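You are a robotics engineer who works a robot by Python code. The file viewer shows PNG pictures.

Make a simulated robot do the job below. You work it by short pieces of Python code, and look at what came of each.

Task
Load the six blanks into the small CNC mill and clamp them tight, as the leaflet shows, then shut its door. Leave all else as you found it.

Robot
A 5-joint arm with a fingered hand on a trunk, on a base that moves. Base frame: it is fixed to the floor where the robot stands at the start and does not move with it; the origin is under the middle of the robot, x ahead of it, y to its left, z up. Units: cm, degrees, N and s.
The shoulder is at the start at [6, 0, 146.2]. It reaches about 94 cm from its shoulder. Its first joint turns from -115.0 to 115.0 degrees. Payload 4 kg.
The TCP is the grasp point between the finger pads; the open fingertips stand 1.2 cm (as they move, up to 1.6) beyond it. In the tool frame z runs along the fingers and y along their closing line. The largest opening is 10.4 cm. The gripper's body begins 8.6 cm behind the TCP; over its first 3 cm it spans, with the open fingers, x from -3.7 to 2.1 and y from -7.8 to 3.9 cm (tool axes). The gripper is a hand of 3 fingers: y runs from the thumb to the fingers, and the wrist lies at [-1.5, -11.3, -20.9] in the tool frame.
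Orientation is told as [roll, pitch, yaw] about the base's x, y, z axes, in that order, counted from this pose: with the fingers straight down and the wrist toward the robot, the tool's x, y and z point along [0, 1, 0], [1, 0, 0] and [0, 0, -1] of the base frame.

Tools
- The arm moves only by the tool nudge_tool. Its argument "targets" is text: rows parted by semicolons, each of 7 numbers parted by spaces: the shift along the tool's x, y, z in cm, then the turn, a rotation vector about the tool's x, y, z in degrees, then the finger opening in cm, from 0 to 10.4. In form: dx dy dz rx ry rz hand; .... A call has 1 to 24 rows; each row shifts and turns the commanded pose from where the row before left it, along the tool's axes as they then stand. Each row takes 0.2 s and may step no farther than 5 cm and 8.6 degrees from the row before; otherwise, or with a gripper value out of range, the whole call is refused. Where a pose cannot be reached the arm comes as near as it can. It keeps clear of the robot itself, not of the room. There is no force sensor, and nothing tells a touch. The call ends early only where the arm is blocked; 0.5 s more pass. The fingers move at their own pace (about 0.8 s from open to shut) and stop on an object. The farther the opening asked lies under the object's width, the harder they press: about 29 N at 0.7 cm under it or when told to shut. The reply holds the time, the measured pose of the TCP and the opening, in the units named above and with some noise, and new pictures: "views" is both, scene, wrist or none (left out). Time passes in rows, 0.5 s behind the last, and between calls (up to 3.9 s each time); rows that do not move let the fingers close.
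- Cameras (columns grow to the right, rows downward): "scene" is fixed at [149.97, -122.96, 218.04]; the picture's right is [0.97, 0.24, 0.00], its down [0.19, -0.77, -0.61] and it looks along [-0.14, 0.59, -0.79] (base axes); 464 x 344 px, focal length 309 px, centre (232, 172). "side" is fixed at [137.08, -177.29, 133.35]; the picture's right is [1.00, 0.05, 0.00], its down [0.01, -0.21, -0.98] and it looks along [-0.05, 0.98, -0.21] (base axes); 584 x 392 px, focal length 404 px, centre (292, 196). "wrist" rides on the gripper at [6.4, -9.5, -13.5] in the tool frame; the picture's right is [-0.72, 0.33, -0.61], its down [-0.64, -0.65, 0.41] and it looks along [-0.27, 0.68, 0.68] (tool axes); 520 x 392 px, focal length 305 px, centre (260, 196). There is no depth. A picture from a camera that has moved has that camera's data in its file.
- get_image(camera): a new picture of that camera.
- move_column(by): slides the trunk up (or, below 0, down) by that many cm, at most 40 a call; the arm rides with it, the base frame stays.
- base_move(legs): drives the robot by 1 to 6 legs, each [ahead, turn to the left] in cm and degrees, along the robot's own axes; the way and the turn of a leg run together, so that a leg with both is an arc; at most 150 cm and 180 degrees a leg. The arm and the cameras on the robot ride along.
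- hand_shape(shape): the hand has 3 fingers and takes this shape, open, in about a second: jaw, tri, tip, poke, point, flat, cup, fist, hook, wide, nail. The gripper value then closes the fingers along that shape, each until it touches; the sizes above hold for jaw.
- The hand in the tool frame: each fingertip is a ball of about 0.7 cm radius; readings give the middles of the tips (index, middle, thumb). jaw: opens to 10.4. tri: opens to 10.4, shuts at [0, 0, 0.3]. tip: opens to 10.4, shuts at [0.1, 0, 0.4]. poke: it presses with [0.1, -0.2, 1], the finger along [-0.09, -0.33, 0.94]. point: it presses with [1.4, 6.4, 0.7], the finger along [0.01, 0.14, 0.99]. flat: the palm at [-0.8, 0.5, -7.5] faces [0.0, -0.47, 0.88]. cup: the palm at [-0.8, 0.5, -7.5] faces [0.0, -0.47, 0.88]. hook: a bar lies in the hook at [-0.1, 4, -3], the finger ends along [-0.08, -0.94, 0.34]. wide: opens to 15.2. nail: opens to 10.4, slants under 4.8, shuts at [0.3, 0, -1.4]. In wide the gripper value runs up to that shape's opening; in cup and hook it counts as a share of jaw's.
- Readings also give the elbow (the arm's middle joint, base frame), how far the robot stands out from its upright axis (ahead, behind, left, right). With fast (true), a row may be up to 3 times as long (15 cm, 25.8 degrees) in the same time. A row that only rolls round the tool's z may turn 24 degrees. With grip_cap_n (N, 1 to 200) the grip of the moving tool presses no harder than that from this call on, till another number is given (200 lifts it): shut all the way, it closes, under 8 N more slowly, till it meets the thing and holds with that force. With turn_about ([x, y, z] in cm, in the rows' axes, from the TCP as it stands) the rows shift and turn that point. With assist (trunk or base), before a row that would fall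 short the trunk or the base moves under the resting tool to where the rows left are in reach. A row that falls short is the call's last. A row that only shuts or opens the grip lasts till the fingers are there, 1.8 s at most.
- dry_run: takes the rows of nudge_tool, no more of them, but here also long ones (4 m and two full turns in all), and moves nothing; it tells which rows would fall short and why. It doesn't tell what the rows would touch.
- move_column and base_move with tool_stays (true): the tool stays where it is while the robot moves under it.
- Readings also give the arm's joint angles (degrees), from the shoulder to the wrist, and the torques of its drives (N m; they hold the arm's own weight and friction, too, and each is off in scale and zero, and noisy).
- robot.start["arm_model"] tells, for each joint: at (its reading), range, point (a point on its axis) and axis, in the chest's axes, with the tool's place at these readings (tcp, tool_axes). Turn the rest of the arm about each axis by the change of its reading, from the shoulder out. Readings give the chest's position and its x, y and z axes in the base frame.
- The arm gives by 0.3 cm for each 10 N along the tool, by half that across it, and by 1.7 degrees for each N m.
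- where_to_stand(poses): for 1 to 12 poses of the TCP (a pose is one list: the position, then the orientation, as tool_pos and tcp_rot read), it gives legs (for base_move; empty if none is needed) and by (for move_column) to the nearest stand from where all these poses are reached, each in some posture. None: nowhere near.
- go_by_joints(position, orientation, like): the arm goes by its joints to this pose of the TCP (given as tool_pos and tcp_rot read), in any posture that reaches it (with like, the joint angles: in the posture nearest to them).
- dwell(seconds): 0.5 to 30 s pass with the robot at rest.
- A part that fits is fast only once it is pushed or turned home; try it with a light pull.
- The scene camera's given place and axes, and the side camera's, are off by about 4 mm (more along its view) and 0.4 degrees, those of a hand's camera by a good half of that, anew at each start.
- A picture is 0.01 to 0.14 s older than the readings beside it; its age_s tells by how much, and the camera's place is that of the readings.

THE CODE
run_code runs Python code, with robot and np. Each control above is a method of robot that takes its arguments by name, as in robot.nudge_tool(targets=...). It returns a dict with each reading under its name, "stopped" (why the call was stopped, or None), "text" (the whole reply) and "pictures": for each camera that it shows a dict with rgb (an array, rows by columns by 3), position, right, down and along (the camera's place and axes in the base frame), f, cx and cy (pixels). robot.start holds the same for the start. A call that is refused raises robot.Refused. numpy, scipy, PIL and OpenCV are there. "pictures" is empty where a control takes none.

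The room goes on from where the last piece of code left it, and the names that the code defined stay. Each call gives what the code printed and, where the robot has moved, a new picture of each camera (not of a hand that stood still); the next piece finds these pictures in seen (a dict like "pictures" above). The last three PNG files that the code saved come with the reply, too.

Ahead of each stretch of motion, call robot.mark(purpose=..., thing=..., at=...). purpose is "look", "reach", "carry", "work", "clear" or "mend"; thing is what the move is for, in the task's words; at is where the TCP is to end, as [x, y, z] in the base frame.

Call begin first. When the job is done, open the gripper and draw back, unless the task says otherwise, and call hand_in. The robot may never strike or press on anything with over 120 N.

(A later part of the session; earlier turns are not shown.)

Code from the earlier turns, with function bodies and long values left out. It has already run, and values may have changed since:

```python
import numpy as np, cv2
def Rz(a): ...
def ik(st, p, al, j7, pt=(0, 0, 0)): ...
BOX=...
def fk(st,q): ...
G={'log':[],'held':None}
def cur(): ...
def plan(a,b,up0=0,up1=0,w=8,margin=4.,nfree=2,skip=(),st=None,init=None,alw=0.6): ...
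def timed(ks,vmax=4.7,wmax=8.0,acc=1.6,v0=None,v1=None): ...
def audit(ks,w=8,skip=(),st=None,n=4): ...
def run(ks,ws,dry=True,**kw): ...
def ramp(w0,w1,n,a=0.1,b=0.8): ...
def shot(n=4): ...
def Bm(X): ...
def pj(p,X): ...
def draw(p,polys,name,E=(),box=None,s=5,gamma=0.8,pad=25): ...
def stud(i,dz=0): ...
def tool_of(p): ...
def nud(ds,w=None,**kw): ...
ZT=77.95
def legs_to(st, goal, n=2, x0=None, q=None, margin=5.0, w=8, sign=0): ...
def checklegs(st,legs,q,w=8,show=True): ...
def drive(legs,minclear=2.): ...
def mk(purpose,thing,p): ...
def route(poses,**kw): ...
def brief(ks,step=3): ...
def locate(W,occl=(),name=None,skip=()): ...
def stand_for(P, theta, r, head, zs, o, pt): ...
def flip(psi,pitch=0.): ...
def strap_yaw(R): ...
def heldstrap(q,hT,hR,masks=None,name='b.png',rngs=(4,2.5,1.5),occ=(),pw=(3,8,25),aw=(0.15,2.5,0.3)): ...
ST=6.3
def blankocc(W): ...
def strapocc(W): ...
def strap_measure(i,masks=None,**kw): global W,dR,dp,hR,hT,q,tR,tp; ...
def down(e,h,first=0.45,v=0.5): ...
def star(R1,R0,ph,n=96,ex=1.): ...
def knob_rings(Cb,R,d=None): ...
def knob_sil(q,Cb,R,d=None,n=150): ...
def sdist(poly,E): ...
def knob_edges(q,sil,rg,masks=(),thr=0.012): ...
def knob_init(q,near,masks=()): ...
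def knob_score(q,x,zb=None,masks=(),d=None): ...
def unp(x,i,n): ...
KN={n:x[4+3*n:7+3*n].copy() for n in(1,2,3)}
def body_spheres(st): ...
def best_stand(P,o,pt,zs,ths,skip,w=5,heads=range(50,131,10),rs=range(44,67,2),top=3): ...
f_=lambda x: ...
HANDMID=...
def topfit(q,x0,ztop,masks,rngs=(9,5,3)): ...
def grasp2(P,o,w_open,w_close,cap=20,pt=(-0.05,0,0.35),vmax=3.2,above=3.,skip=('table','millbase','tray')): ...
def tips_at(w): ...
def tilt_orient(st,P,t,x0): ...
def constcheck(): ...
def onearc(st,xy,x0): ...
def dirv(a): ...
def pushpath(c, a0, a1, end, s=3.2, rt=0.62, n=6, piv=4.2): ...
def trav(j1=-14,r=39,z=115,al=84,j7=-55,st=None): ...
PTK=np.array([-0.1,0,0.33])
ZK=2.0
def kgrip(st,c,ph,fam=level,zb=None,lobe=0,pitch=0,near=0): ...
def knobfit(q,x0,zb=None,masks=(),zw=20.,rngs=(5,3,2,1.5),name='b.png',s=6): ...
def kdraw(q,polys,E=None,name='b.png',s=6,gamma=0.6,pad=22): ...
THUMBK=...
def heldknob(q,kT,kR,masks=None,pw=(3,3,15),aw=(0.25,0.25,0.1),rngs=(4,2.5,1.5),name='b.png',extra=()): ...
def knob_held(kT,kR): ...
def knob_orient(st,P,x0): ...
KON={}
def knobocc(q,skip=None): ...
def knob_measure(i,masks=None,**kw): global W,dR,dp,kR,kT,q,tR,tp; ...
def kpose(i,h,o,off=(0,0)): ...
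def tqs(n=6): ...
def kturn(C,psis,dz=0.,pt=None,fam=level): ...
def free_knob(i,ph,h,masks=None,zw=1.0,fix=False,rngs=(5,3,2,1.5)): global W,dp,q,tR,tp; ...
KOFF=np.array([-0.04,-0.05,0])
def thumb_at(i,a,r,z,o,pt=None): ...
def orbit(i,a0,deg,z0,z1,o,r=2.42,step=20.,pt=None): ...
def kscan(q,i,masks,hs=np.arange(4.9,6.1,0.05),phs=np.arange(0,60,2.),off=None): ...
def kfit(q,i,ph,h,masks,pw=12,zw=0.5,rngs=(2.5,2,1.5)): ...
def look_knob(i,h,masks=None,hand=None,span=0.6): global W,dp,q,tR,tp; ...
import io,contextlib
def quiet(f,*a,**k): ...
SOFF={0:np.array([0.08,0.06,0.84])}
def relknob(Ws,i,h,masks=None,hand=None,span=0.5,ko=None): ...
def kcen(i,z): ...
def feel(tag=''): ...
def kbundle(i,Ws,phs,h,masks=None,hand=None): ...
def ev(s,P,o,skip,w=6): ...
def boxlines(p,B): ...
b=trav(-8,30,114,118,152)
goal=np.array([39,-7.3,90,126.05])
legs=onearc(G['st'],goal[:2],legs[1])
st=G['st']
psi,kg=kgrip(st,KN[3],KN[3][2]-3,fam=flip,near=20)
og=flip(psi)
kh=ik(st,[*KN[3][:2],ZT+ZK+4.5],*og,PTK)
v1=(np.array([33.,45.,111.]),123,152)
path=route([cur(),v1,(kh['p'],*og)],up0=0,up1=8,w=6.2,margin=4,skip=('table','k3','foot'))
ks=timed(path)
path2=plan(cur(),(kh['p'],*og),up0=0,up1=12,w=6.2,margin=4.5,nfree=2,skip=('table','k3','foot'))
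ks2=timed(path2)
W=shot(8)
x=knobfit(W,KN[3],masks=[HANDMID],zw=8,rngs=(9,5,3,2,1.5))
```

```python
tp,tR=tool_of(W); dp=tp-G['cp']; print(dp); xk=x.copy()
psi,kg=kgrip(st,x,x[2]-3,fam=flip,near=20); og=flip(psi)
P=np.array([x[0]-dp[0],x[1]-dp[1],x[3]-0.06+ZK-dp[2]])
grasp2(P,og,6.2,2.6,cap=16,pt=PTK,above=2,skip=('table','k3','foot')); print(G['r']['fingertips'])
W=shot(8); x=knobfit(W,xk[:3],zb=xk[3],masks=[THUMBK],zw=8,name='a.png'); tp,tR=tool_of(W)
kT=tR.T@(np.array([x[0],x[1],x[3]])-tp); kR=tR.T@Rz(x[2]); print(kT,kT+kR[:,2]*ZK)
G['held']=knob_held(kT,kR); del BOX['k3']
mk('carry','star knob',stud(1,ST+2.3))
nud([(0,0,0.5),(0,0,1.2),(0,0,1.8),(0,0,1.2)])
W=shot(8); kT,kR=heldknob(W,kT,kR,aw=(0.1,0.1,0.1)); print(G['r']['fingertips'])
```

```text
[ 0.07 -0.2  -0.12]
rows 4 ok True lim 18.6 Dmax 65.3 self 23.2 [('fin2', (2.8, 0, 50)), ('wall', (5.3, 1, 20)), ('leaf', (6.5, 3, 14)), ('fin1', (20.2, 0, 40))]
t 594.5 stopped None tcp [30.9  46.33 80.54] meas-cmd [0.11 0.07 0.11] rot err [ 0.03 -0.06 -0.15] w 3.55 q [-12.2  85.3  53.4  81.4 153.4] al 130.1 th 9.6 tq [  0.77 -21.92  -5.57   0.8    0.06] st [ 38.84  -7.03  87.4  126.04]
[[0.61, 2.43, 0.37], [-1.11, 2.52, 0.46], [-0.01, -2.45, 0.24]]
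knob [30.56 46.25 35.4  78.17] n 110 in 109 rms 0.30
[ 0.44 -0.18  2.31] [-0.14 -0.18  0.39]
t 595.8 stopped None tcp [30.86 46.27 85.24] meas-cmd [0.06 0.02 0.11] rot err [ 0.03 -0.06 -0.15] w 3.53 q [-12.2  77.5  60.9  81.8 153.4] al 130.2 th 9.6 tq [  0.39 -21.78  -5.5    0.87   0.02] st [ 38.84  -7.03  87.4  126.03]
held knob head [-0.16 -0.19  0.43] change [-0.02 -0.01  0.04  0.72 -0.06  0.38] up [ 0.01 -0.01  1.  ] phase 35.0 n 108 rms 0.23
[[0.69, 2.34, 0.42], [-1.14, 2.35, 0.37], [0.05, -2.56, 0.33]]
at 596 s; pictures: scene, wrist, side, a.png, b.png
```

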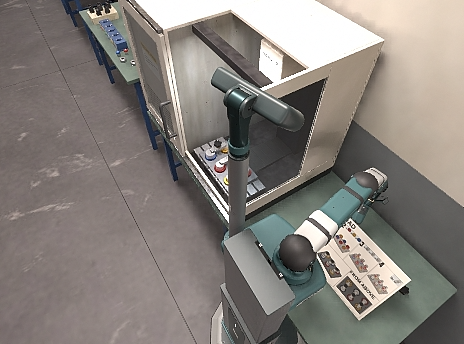

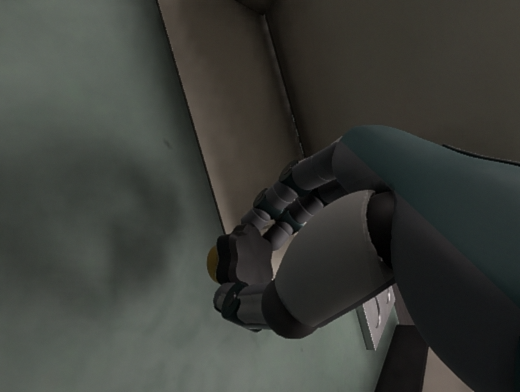

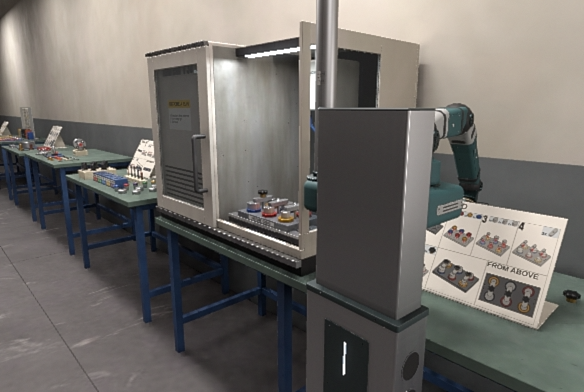

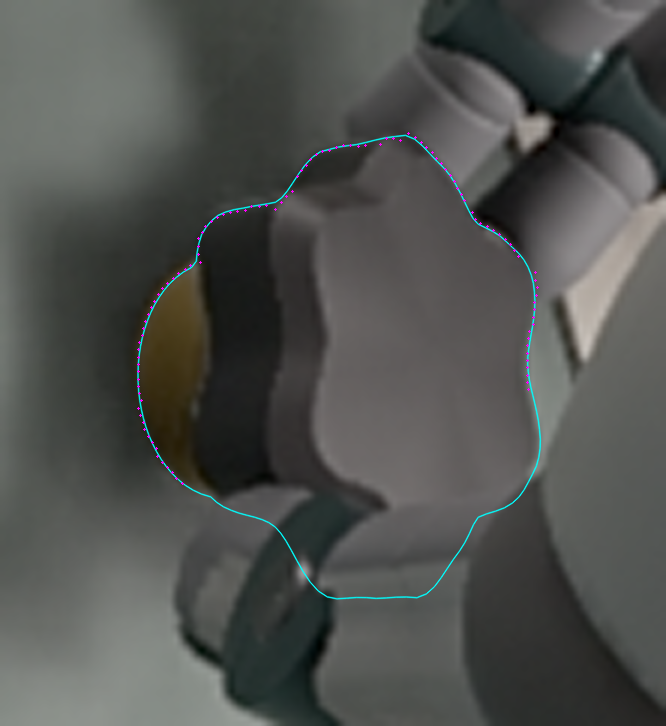

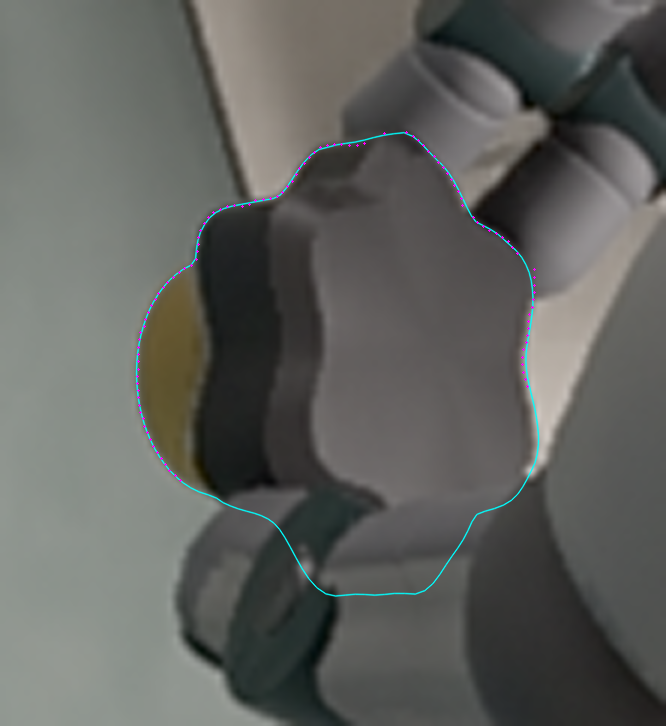

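```python
G['held']=knob_held(kT,kR)
b=trav(-8,30,114.5,120,152)
path=route([cur(),(np.array([32.5,45.5,110.]),124,152),b],up0=8,up1=0,w=4,margin=4,skip=('table','foot')); ks=timed(path); m=audit(ks,4,skip=('table','foot')); brief(ks,1)
P=stud(1,ST+0.9)
for th,r_,h in [(0,63,30),(-5,63,30),(-5,63,38),(0,63,38)]:
    s=stand_for(P,th,r_,h,126,og,kT); k=ik(s,P,*og,kT)
    legs=legs_to(st,s,n=2,q=ks[-1]['q'],margin=9,sign=-1); checklegs(st,legs,ks[-1]['q'])
    k0=fk(s,ks[-1]['q']); p2=plan((k0['p'],k0['al'],k0['j7']),(k['p'],*og),up0=0,up1=5,w=4,margin=5,nfree=1,st=s); k2=timed(p2); audit(k2,4,st=s,skip=('stud2','s2')); print(k['D'])
```

```text
rows 12 ok True lim 18.6 Dmax 63.2 self 13.6 [('fin2', (3.5, 0, 49)), ('leaf', (5.0, 7, 71)), ('wall', (5.3, 0, 30)), ('fin1', (20.9, 0, 42))]
[[31, 46, 87, 130, -12], [31, 46, 90, 130, -12], [31, 46, 94, 129, -12], [31, 46, 99, 128, -12], [32, 46, 103, 127, -11], [32, 45, 108, 125, -11], [33, 43, 111, 123, -10], [34, 38, 112, 122, -9], [35, 34, 113, 121, -8], [36, 32, 114, 121, -8], [36, 30, 114, 120, -8], [36, 29, 114, 120, -7]]
legs [[-62.9, -105.5], [-25.3, 48.1]] end [-30.31 -40.47  29.95 126.04] shoulder [-25.11 -37.47 126.04] body (4.1, 'table', [39.0, -7.0, 87.0, 126.0]) arm (9.1, 'leaf', 71, [39.0, -7.0, 87.0, 126.0])
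rows 14 ok True lim 8.0 Dmax 63.1 self 4.4 [('bBM', (4.0, 13, 71)), ('bFM', (4.2, 13, 71)), ('rwall', (4.7, 5, 34)), ('nose', (4.7, 13, 30))]
63.100270158898184
legs [[-65.8, -107.9], [-27.4, 50.5]] end [-34.74 -40.33  29.94 126.04] shoulder [-29.54 -37.33 126.04] body (4.1, 'table', [39.0, -7.0, 87.0, 126.0]) arm (9.1, 'leaf', 71, [39.0, -7.0, 87.0, 126.0])
rows 13 ok True lim 12.8 Dmax 63.1 self 7.0 [('bBM', (4.0, 12, 71)), ('bFM', (4.2, 12, 71)), ('nose', (4.7, 12, 20)), ('rwall', (4.9, 4, 34))]
63.100270158898184
legs [[-65.6, -109.4], [-27.4, 59.9]] end [-34.27 -41.01  37.95 126.04] shoulder [-29.54 -37.32 126.04] body (4.1, 'table', [39.0, -7.0, 87.0, 126.0]) arm (5.1, 'rwall', 30, [-34.0, -41.0, 38.0, 126.0])
rows 12 ok True lim 14.6 Dmax 63.1 self 8.7 [('bBM', (4.0, 11, 71)), ('bFM', (4.2, 11, 71)), ('nose', (4.7, 11, 30)), ('rwall', (4.8, 3, 34))]
63.100270158898184
legs [[-62.1, -106.4], [-25.8, 57.0]] end [-29.84 -41.16  37.95 126.04] shoulder [-25.11 -37.47 126.04] body (4.1, 'table', [39.0, -7.0, 87.0, 126.0]) arm (5.3, 'rwall', 30, [-30.0, -41.0, 38.0, 126.0])
rows 13 ok True lim 10.3 Dmax 63.1 self 6.1 [('bBM', (4.0, 12, 71)), ('bFM', (4.2, 12, 71)), ('nose', (4.7, 12, 30)), ('rwall', (4.8, 4, 34))]
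63.100270158898184
at 596 s; pictures: none, as the robot has not moved
```

```python
goal=stand_for(P,-7,63,20,126,og,kT)
legs=legs_to(st,goal,n=2,q=ks[-1]['q'],margin=9,sign=-1); checklegs(st,legs,ks[-1]['q'])
run(ks,G['w'])
drive([legs[0]])
legs=onearc(G['st'],goal[:2],legs[1]); drive(legs)
st=G['st']; W=shot(8); kT,kR=heldknob(W,kT,kR,aw=(0.1,0.1,0.1)); print(G['r']['fingertips'])
oo=knob_orient(st,P,og); k=ik(st,P,*oo,kT); print(oo,k['az']-90,k['D'])
path=plan(cur(),(k['p'],*oo),up0=0,up1=5,w=4,margin=5,nfree=1); ks=timed(path); m=audit(ks,4,skip=('stud2','s2'))
```

```text
legs [[-62.6, -104.3], [-32.0, 36.9]] end [-36.95 -39.21  19.95 126.04] shoulder [-31.31 -37.16 126.04] body (4.1, 'table', [39.0, -7.0, 87.0, 126.0]) arm (9.1, 'leaf', 71, [39.0, -7.0, 87.0, 126.0])
t 598.7 stopped None tcp [ 36.49  28.84 114.63] meas-cmd [0.2  0.01 0.13] rot err [ 0.16  0.11 -0.04] w 3.47 q [ -7.2  11.  122.4  76.5 151.8] al 119.9 th 4.6 tq [ -0.07 -11.39  -6.48   0.73   0.02] st [ 38.84  -7.02  87.4  126.03]
legs [[-62.6, -104.3]] end [ -5.51 -38.36 -16.9  126.03] shoulder [  0.23 -40.11 126.03] body (4.1, 'table', [39.0, -7.0, 87.0, 126.0]) arm (9.2, 'leaf', 71, [39.0, -7.0, 87.0, 126.0])
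t 603.9 stopped None tcp [ 29.27 -45.19 114.79] meas-cmd [0. 0. 0.] rot err [0. 0. 0.] w 3.46 q [ -7.3  11.  122.5  76.5 151.8] al 120.0 th -100.1 tq [  0.56 -11.56  -5.93   0.6   -0.02] st [ -5.96 -38.4  -17.4  126.03]
legs [[-31.6, 37.7]] end [-36.98 -39.19  20.3  126.03] shoulder [-31.36 -37.11 126.03] body (8.8, 'leg1', [-16.0, -36.0, -5.0, 126.0]) arm (14.5, 'rwall', 30, [-37.0, -39.0, 20.0, 126.0])
t 606.6 stopped None tcp [ -6.32 -22.62 114.69] meas-cmd [0. 0. 0.] rot err [0. 0. 0.] w 3.46 q [ -7.2  10.9 122.5  76.5 151.7] al 119.9 th -61.9 tq [  0.5  -11.3   -6.22   0.65  -0.03] st [-38.22 -39.24  20.9  126.01]
held knob head [-0.11 -0.24  0.44] change [ 0.05 -0.05  0.01 -0.13 -0.74  0.53] up [-0.14 -0.11  0.98] phase 24.2 n 117 rms 0.20
[[0.63, 2.3, 0.41], [-0.99, 2.42, 0.47], [0.05, -2.56, 0.33]]
[130.18 154.5 ] -8.333016454242383 63.19761022998548
rows 13 ok True lim 13.2 Dmax 63.2 self 6.8 [('bBM', (4.1, 12, 71)), ('bFM', (4.2, 12, 71)), ('rwall', (4.9, 5, 34)), ('nose', (4.9, 12, 20))]
at 607 s; pictures: scene, wrist, side, b.png
```

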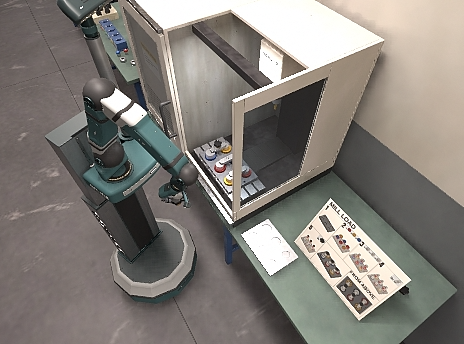

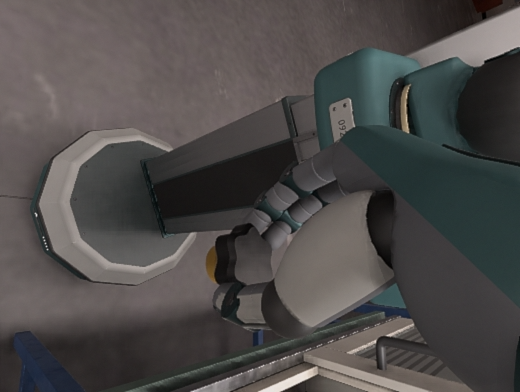

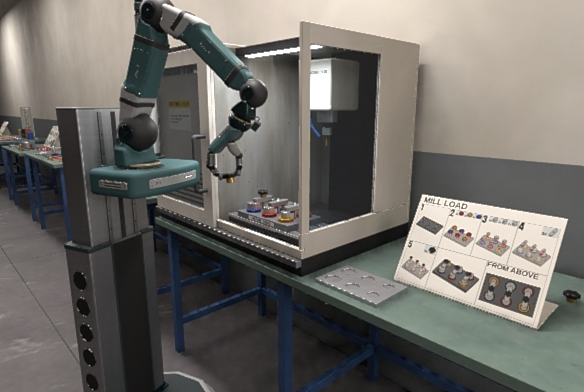

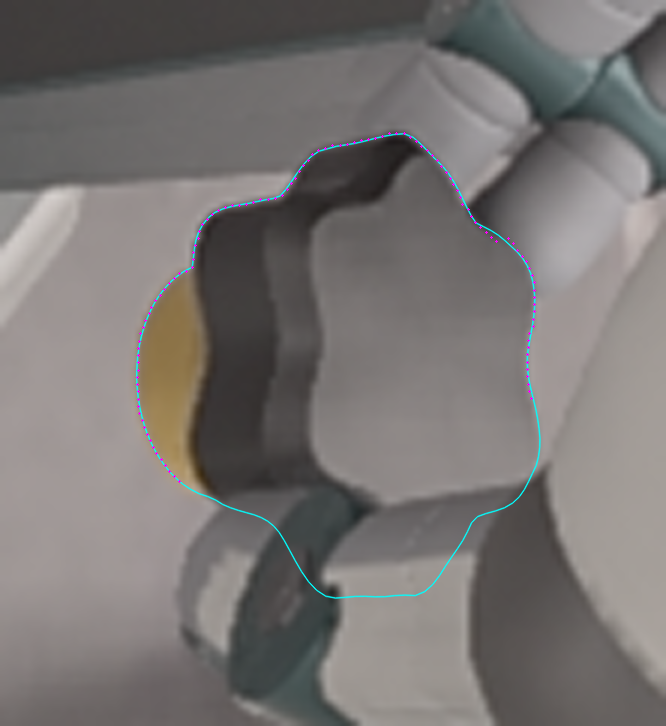

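```python
run(ks,G['w'])
e=knob_measure(1,aw=(0.2,0.2,0.1))
```

```text
t 609.5 stopped None tcp [-25.53  13.37 101.84] meas-cmd [-0.13  0.15 -0.17] rot err [ 0.03 -0.12  0.13] w 3.26 q [-60.9  61.3  62.7  96.1 154.7] al 130.1 th -8.2 tq [  0.99 -22.76  -6.27   0.74  -0.02] st [-38.23 -39.25  20.9  125.98]
platefit [ 0.23  0.16  0.03  0.01 -0.06 -0.01] n 187 204 rms 0.35
held knob head [-0.02 -0.29  0.45] change [ 0.09 -0.05  0.01 -0.4  -2.91 -1.4 ] up [0.05 0.01 1.  ] phase 17.1 n 115 rms 0.25
hub bottom - stud foot [0.17 0.1  7.01] tool-cmd [ 0.19  0.06 -0.16]
at 610 s; pictures: scene, wrist, side, a.png, b.png
```

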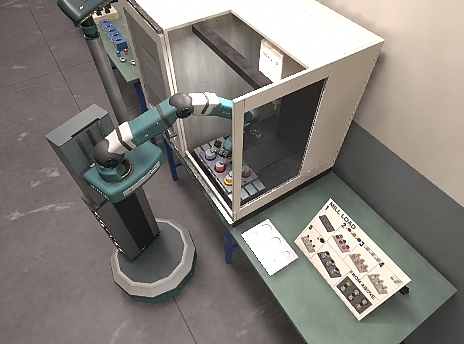

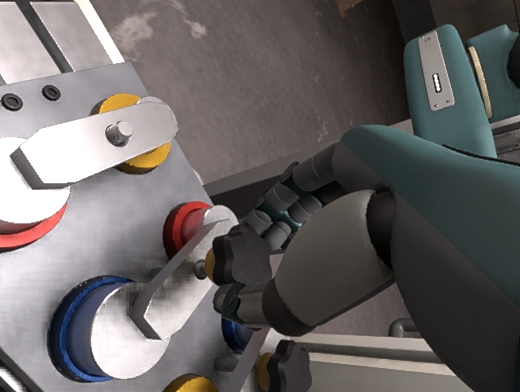

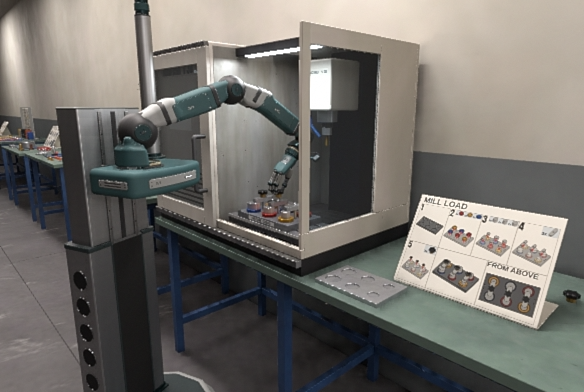

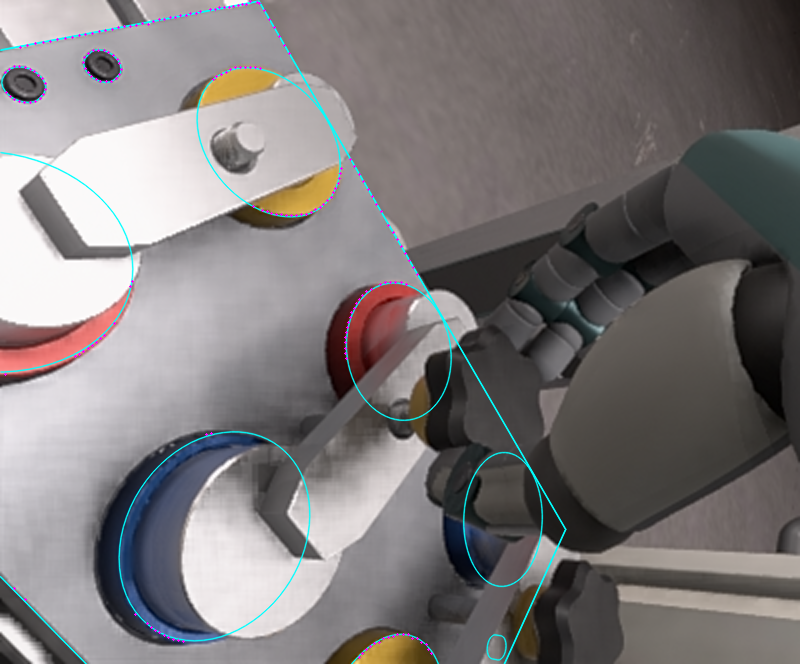

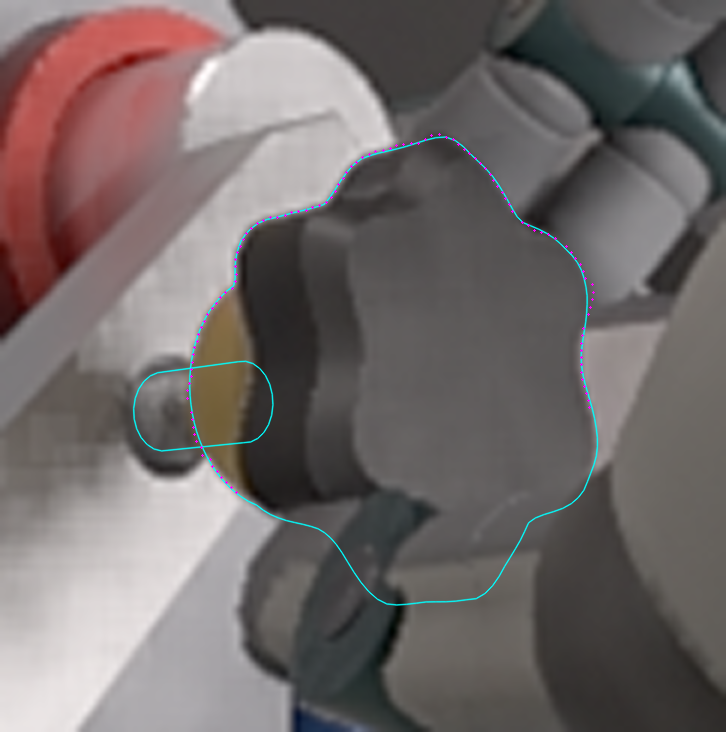

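```python
oo=knob_orient(st,P,oo); print(oo)
run([kpose(1,ST+0.5,oo,KOFF[:2]*0.5),kpose(1,ST+0.15,oo,KOFF[:2]*0.5)],G['w'])
e=knob_measure(1,aw=(0.2,0.2,0.1))
```

```text
[129.23 158.81]
t 610.3 stopped None tcp [-25.82  13.18 101.34] meas-cmd [-0.11  0.12 -0.11] rot err [ 0.19 -0.08  0.01] w 3.19 q [-61.5  60.4  65.   93.7 158.9] al 129.1 th -7.6 tq [  0.92 -21.56  -6.38   0.91  -0.01] st [-38.23 -39.25  20.9  125.97]
platefit [ 0.06 -0.01 -0.1  -0.08 -0.1  -0.06] n 88 114 rms 0.40
held knob head [ 0.04 -0.27  0.47] change [ 0.05  0.03  0.02  0.11 -0.15  0.59] up [0. 0. 1.] phase 13.8 n 116 rms 0.25
hub bottom - stud foot [-0.19 -0.24  6.33] tool-cmd [-0.02 -0.13 -0.25]
at 610 s; pictures: scene, wrist, side, a.png, b.png
```

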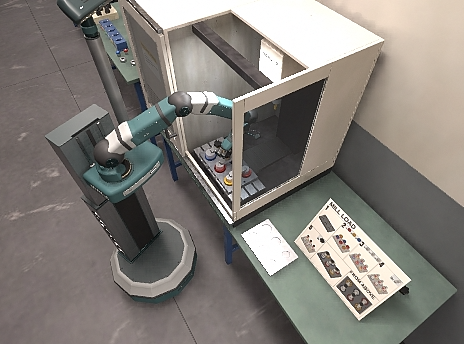

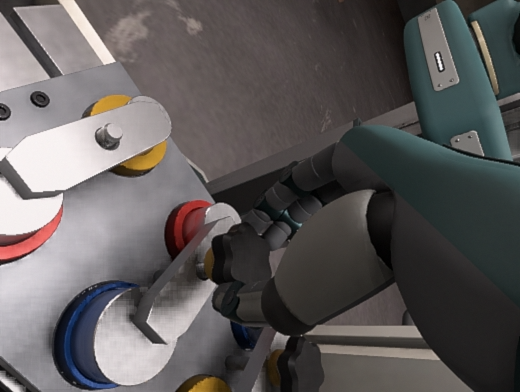

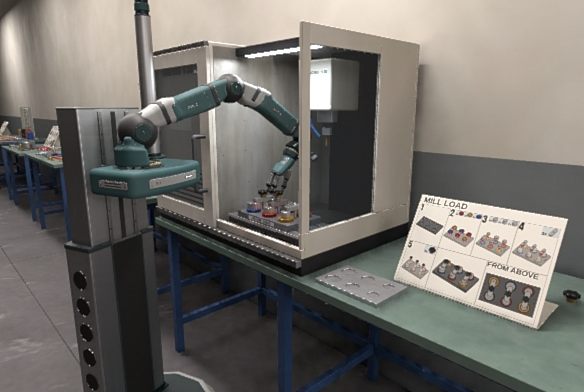

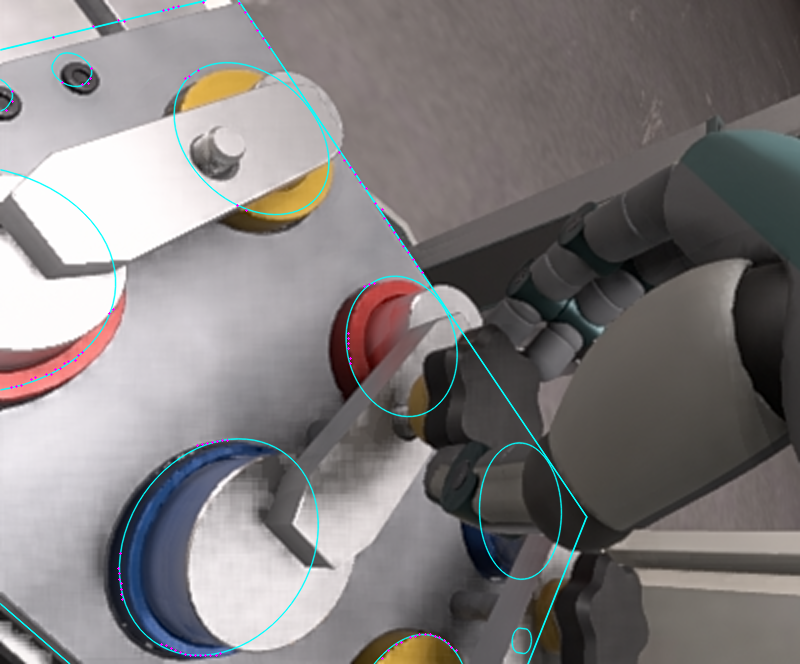

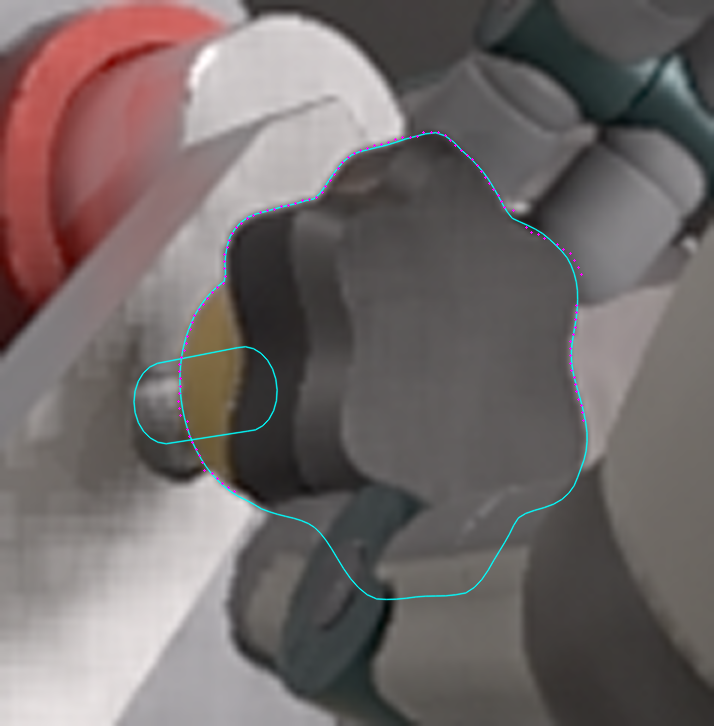

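```python
import re
locate1=locate if 'locate1' not in globals() else locate1
def locate(W,occl=(),name=None,skip=()):
    best=None
    for sh in [(0,0,0),(.22,.2,0),(-.22,.2,0),(.22,-.2,0),(-.22,-.2,0),(0,0,.3),(0,0,-.3)]:
        W2=dict(W); W2['position']=W['position']+(Bm(np.array(sh,float))-Bm(np.zeros(3)))
        buf=io.StringIO()
        with contextlib.redirect_stdout(buf): q_=locate1(W2,occl,None,skip)
        n,n2,rms=re.search(r'n (\d+) (\d+) rms ([\d.]+)',buf.getvalue()).groups(); sc=int(n)*(1-float(rms))
        if best is None or sc>best[0]: best=(sc,q_)
    W2=dict(W); W2['position']=best[1]['position']
    return locate1(W2,occl,name,skip)
e=knob_measure(1,aw=(0.2,0.2,0.1))
```

```text
platefit [ 0.05  0.   -0.06 -0.05  0.03 -0.21] n 170 208 rms 0.34
held knob head [ 0.03 -0.26  0.48] change [-0.    0.01  0.01 -0.01 -0.04  0.02] up [0.01 0.   1.  ] phase 13.7 n 116 rms 0.25
hub bottom - stud foot [ 0.11 -0.12  6.48] tool-cmd [ 0.29 -0.01 -0.08]
at 610 s; pictures: a.png, b.png
```

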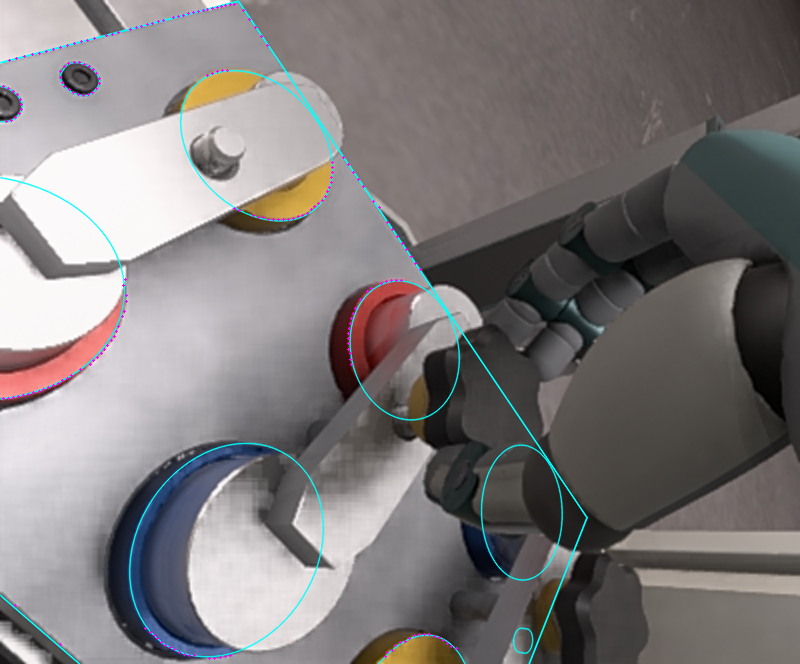

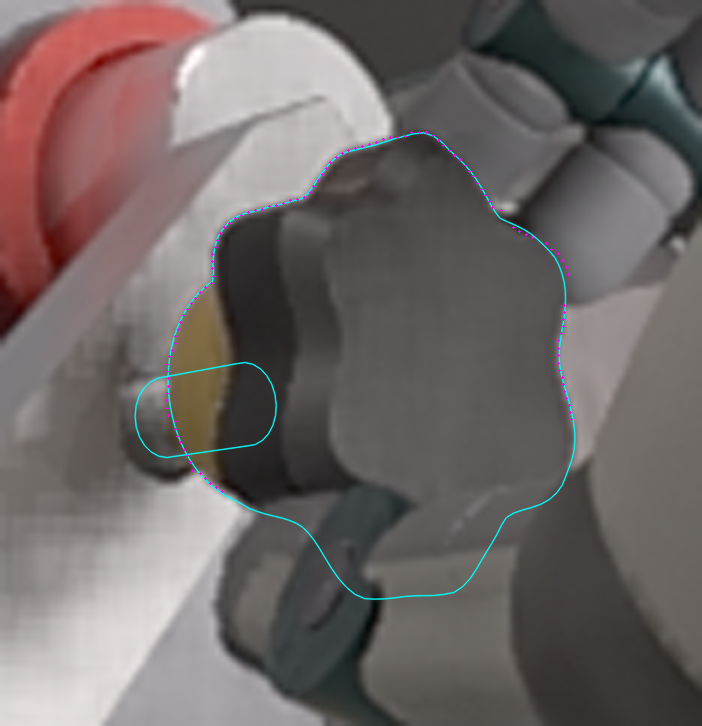

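```python
run([kpose(1,ST+0.1,oo,KOFF[:2]*0.5),kpose(1,ST-0.2,oo,KOFF[:2]*0.5),kpose(1,ST-0.55,oo,KOFF[:2]*0.5)],G['w'])
e=knob_measure(1,aw=(0.2,0.2,0.1)); feel()
```

```text
t 611.4 stopped None tcp [-25.84  13.26 100.79] meas-cmd [0.01 0.11 0.07] rot err [ 0.09 -0.1  -0.16] w 3.19 q [-61.6  61.3  64.2  93.6 159. ] al 129.1 th -7.5 tq [  0.12 -19.68  -3.98   0.97   0.03] st [-38.23 -39.25  20.9  125.97]
platefit [ 0.06 -0.   -0.03  0.01 -0.01 -0.07] n 186 221 rms 0.34
held knob head [ 0.09 -0.29  0.45] change [ 0.05 -0.03 -0.03  0.47  0.38  0.02] up [-0.   -0.01  1.  ] phase 13.7 n 113 rms 0.27
hub bottom - stud foot [0.04 0.13 5.96] tool-cmd [0.28 0.08 0.1 ]
     tq [  0.12 -19.68  -3.98   0.97   0.03] tips [[0.64, 2.25, 0.37], [-0.99, 2.21, 0.28], [0.07, -2.68, 0.3]]
at 611 s; pictures: scene, wrist, side, a.png, b.png
```

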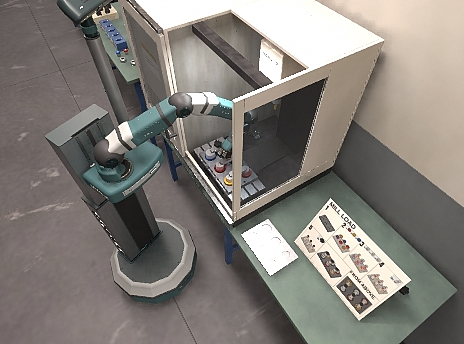

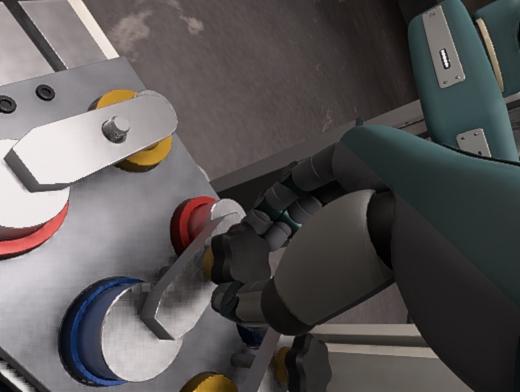

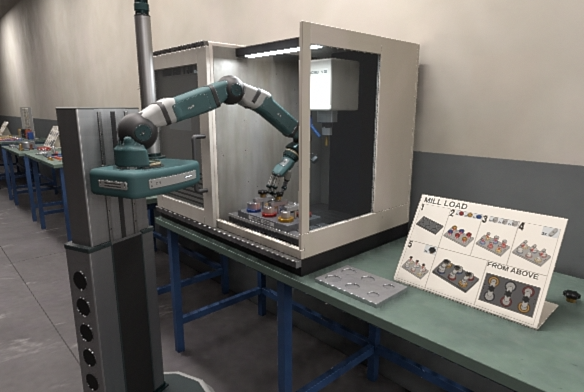

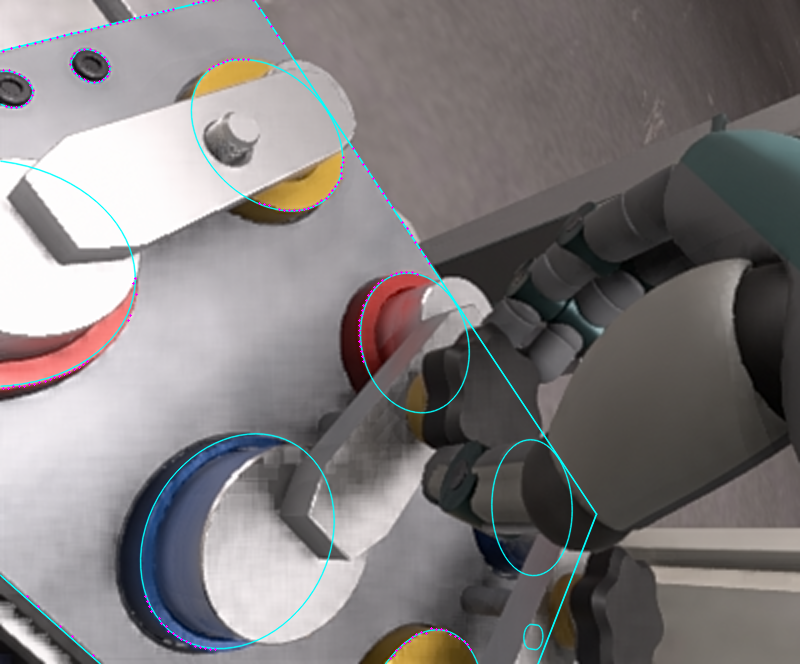

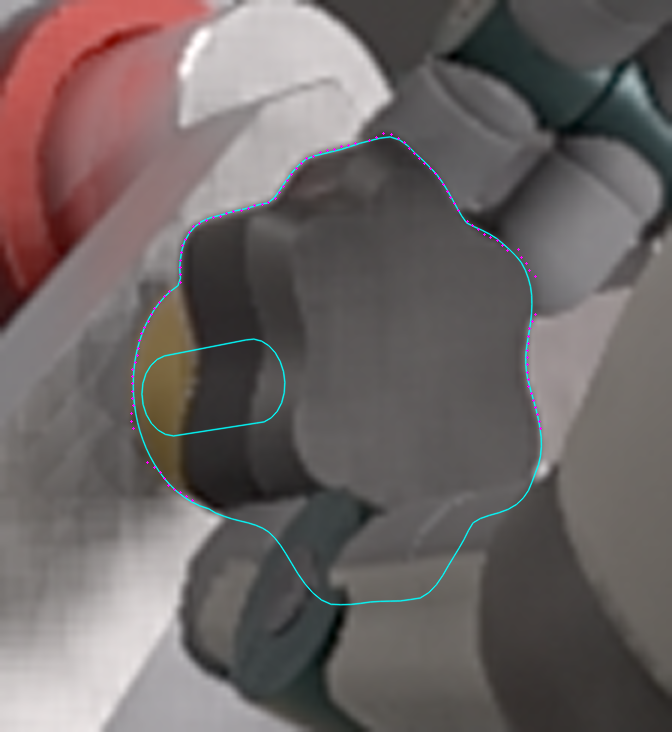

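```python
hc=kT+kR[:,2]*ZK; C0=G['cp']+G['cR']@hc+[0,0,-0.08]
print([np.round(flip(p_),1) for p_ in (16.8,12,7)])
mk('work','star knob',C0)
run(kturn(C0,[15,11,7],fam=flip),G['w'],grip_cap_n=8)
e=knob_measure(1,aw=(0.03,0.03,0.03),rngs=(7,4,2.5,1.5)); feel()
```

```text
[array([128.9, 158.8]), array([128. , 164.9]), array([127.3, 171.2])]
t 612.5 stopped None tcp [-25.9   13.3  100.68] meas-cmd [0.06 0.16 0.04] rot err [0.2  0.09 0.07] w 3.35 q [-62.6  59.9  66.6  90.7 171.2] al 127.2 th -6.5 tq [ -0.5  -19.87  -4.9    0.77  -0.08] st [-38.23 -39.26  20.9  125.97]
platefit [ 0.    0.   -0.   -0.07  0.08 -0.35] n 184 208 rms 0.34
held knob head [ 0.07 -0.31  0.43] change [-0.01 -0.02 -0.02 -1.51 -8.07 -1.7 ] up [0.   0.01 1.  ] phase 6.8 n 106 rms 0.26
hub bottom - stud foot [0.07 0.13 5.94] tool-cmd [0.33 0.1  0.14]
     tq [ -0.5  -19.87  -4.9    0.77  -0.08] tips [[0.64, 2.25, 0.37], [-1.15, 2.28, 0.28], [0.05, -2.66, 0.38]]
at 612 s; pictures: scene, wrist, side, a.png, b.png
```

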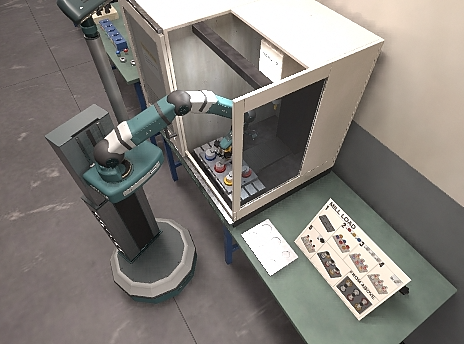

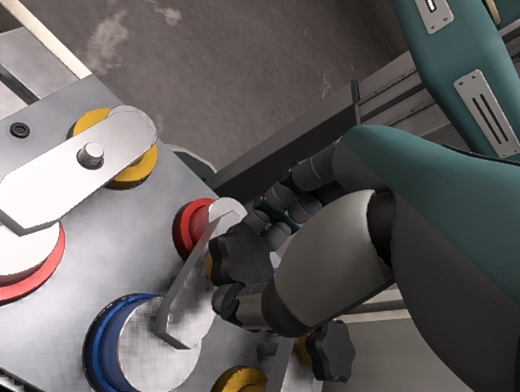

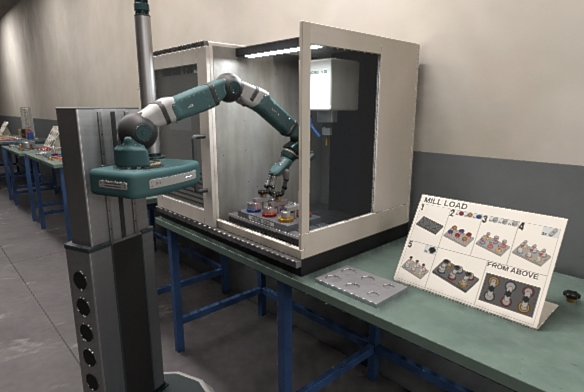

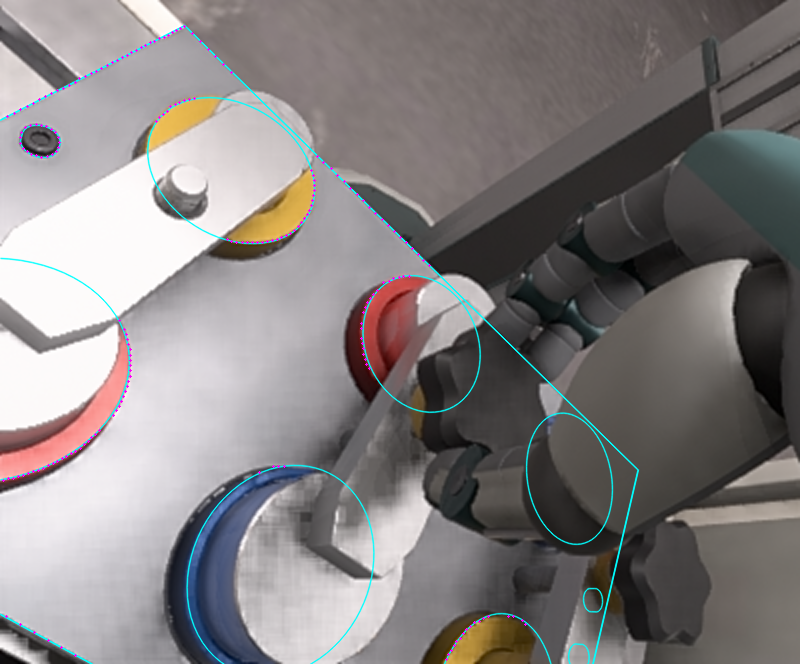

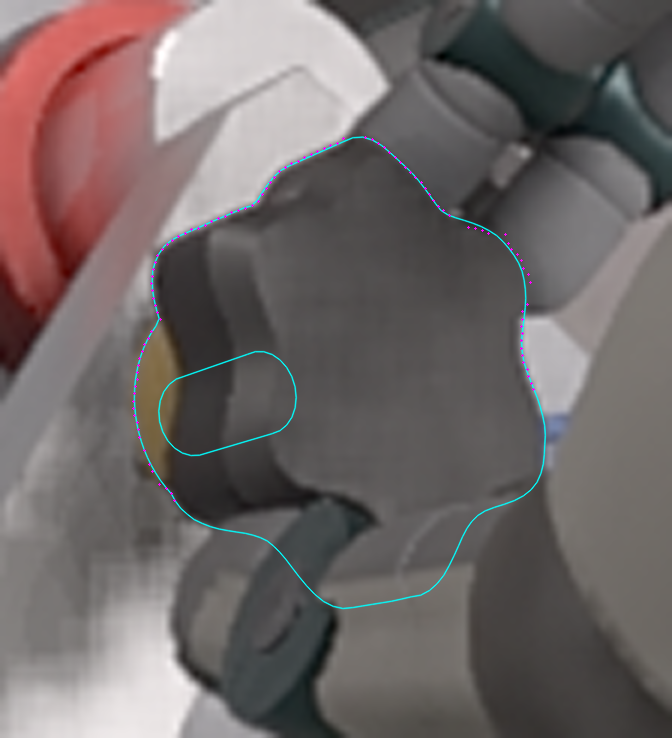

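```python
G['held']=None
KOFF=np.array([0.05,0.09,0]); DP0=np.array([0.24,0.03,-0.12]); print(C0+[0.15,0.04,0.15]-stud(1),kcen(1,7.94)-stud(1))
KON[1]=(5.94,6.8); o0=flip(7); a0=6.8+30+60
th=G['cp']+G['cR']@np.array([0.05,-2.66,0.38])+DP0-stud(1)-KOFF; print(th,np.degrees(np.arctan2(th[1],th[0])))
ks=[thumb_at(1,a0-3,2.8,7.85,o0),thumb_at(1,a0-3,2.45,7.85,o0)]+orbit(1,a0,360,7.85,7.7,o0,r=2.38,step=20)
m=audit(ks,5.2,skip=('stud2',))
mk('work','star knob',ks[-1]['p']); run(ks,5.2); feel()
SOFF[1]=np.array([0.,0.,0.6])
W=shot(8); x,q=relknob(W,1,5.8)
```

```text
[-0.1   0.07  7.92] [-0.19  0.06  8.06]
[-0.11  2.33  7.72] 92.72591415133063
rows 20 ok True lim 0.8 Dmax 61.9 self 11.0 [('s2', (1.9, 17, 35)), ('bFM', (3.3, 19, 35)), ('bBM', (3.5, 19, 55)), ('kn1', (4.3, 15, 55))]
t 617.0 stopped None tcp [-26.13  12.68 100.47] meas-cmd [-0.05  0.23 -0.06] rot err [-0.1   0.19  0.12] w 5.24 q [-62.7  59.3  68.5  89.8 171.1] al 127.6 th -6.4 tq [  1.85 -21.16  -5.06   0.92   0.16] st [-38.23 -39.26  20.9  125.97]
     tq [  1.85 -21.16  -5.06   0.92   0.16] tips [[0.65, 3.29, 0.36], [-1.13, 3.31, 0.35], [-0.09, -3.48, 0.28]]
t 617 strap shift [-0.01  0.09] yaw 1.1 knob off [0.09 0.06] phase 23.1 hub bottom 5.81 n 112 rms 0.22
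at 617 s; pictures: scene, wrist, side, c.png, b.png
```

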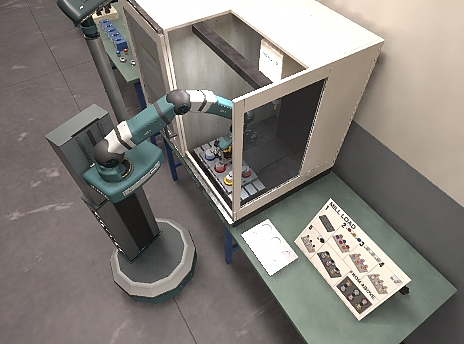

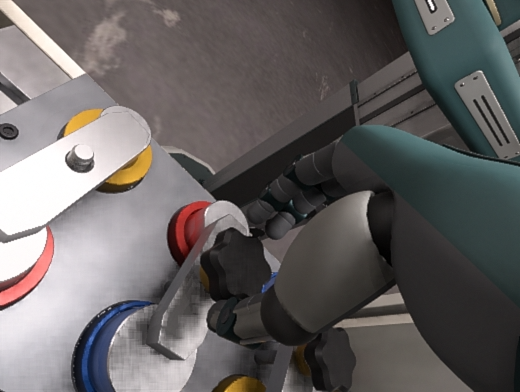

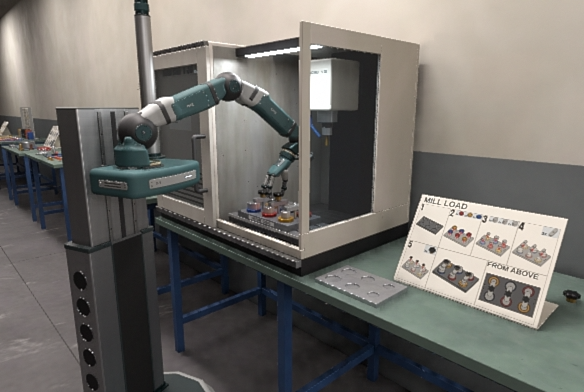

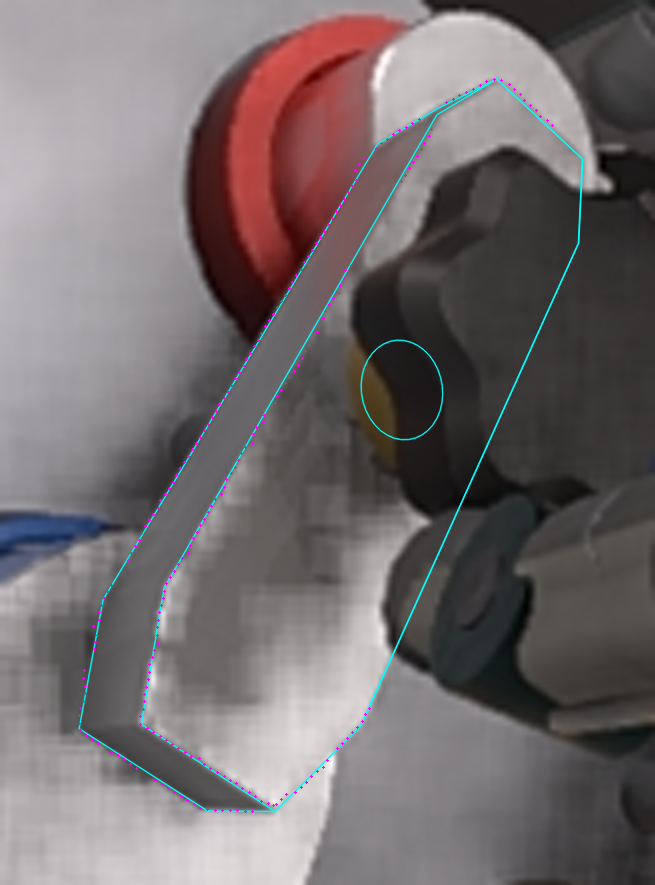

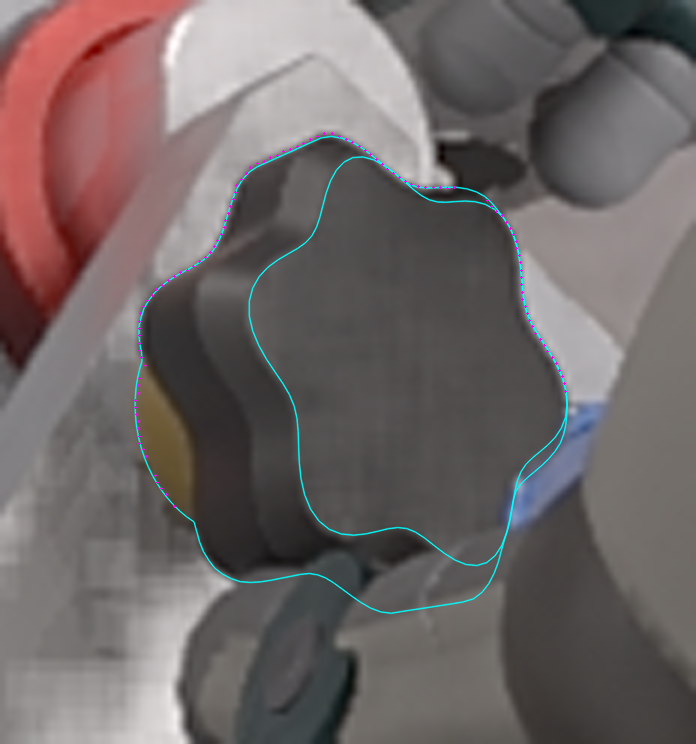

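```python
SOFF[1]=np.array([-0.01,0.09,1.0]); KOFF2=np.array([0.08,0.15,0])
relknob(G['shots'][-2],1,5.9,ko=KOFF2); relknob(G['shots'][-1],1,5.8,ko=KOFF2)
ks=orbit(1,a0,1080,7.7,7.35,o0,r=2.28,step=24)
run(ks,5.2); feel()
W=shot(8); KON[1]=(5.45,0); x,q=relknob(W,1,5.45,ko=KOFF2)
```

```text
t 612 strap shift [-0.03  0.  ] yaw 1.0 knob off [0.1  0.15] phase 6.8 hub bottom 5.94 n 105 rms 0.27
t 617 strap shift [0. 0.] yaw 1.1 knob off [0.08 0.14] phase 23.1 hub bottom 5.81 n 112 rms 0.20
t 627.0 stopped None tcp [-26.15  12.51  99.89] meas-cmd [-0.08  0.16 -0.29] rot err [-0.    0.19  0.45] w 5.35 q [-62.7  59.5  69.   88.9 170.9] al 127.4 th -6.4 tq [  1.7  -20.67  -4.97   1.18   0.18] st [-38.23 -39.26  20.9  125.98]
     tq [  1.7  -20.67  -4.97   1.18   0.18] tips [[0.65, 3.29, 0.36], [-1.13, 3.31, 0.35], [-0.16, -3.59, 0.28]]
t 627 strap shift [-0.07  0.  ] yaw 1.3 knob off [0.09 0.15] phase 45.8 hub bottom 5.51 n 109 rms 0.22
at 627 s; pictures: scene, wrist, side, c.png, b.png
```

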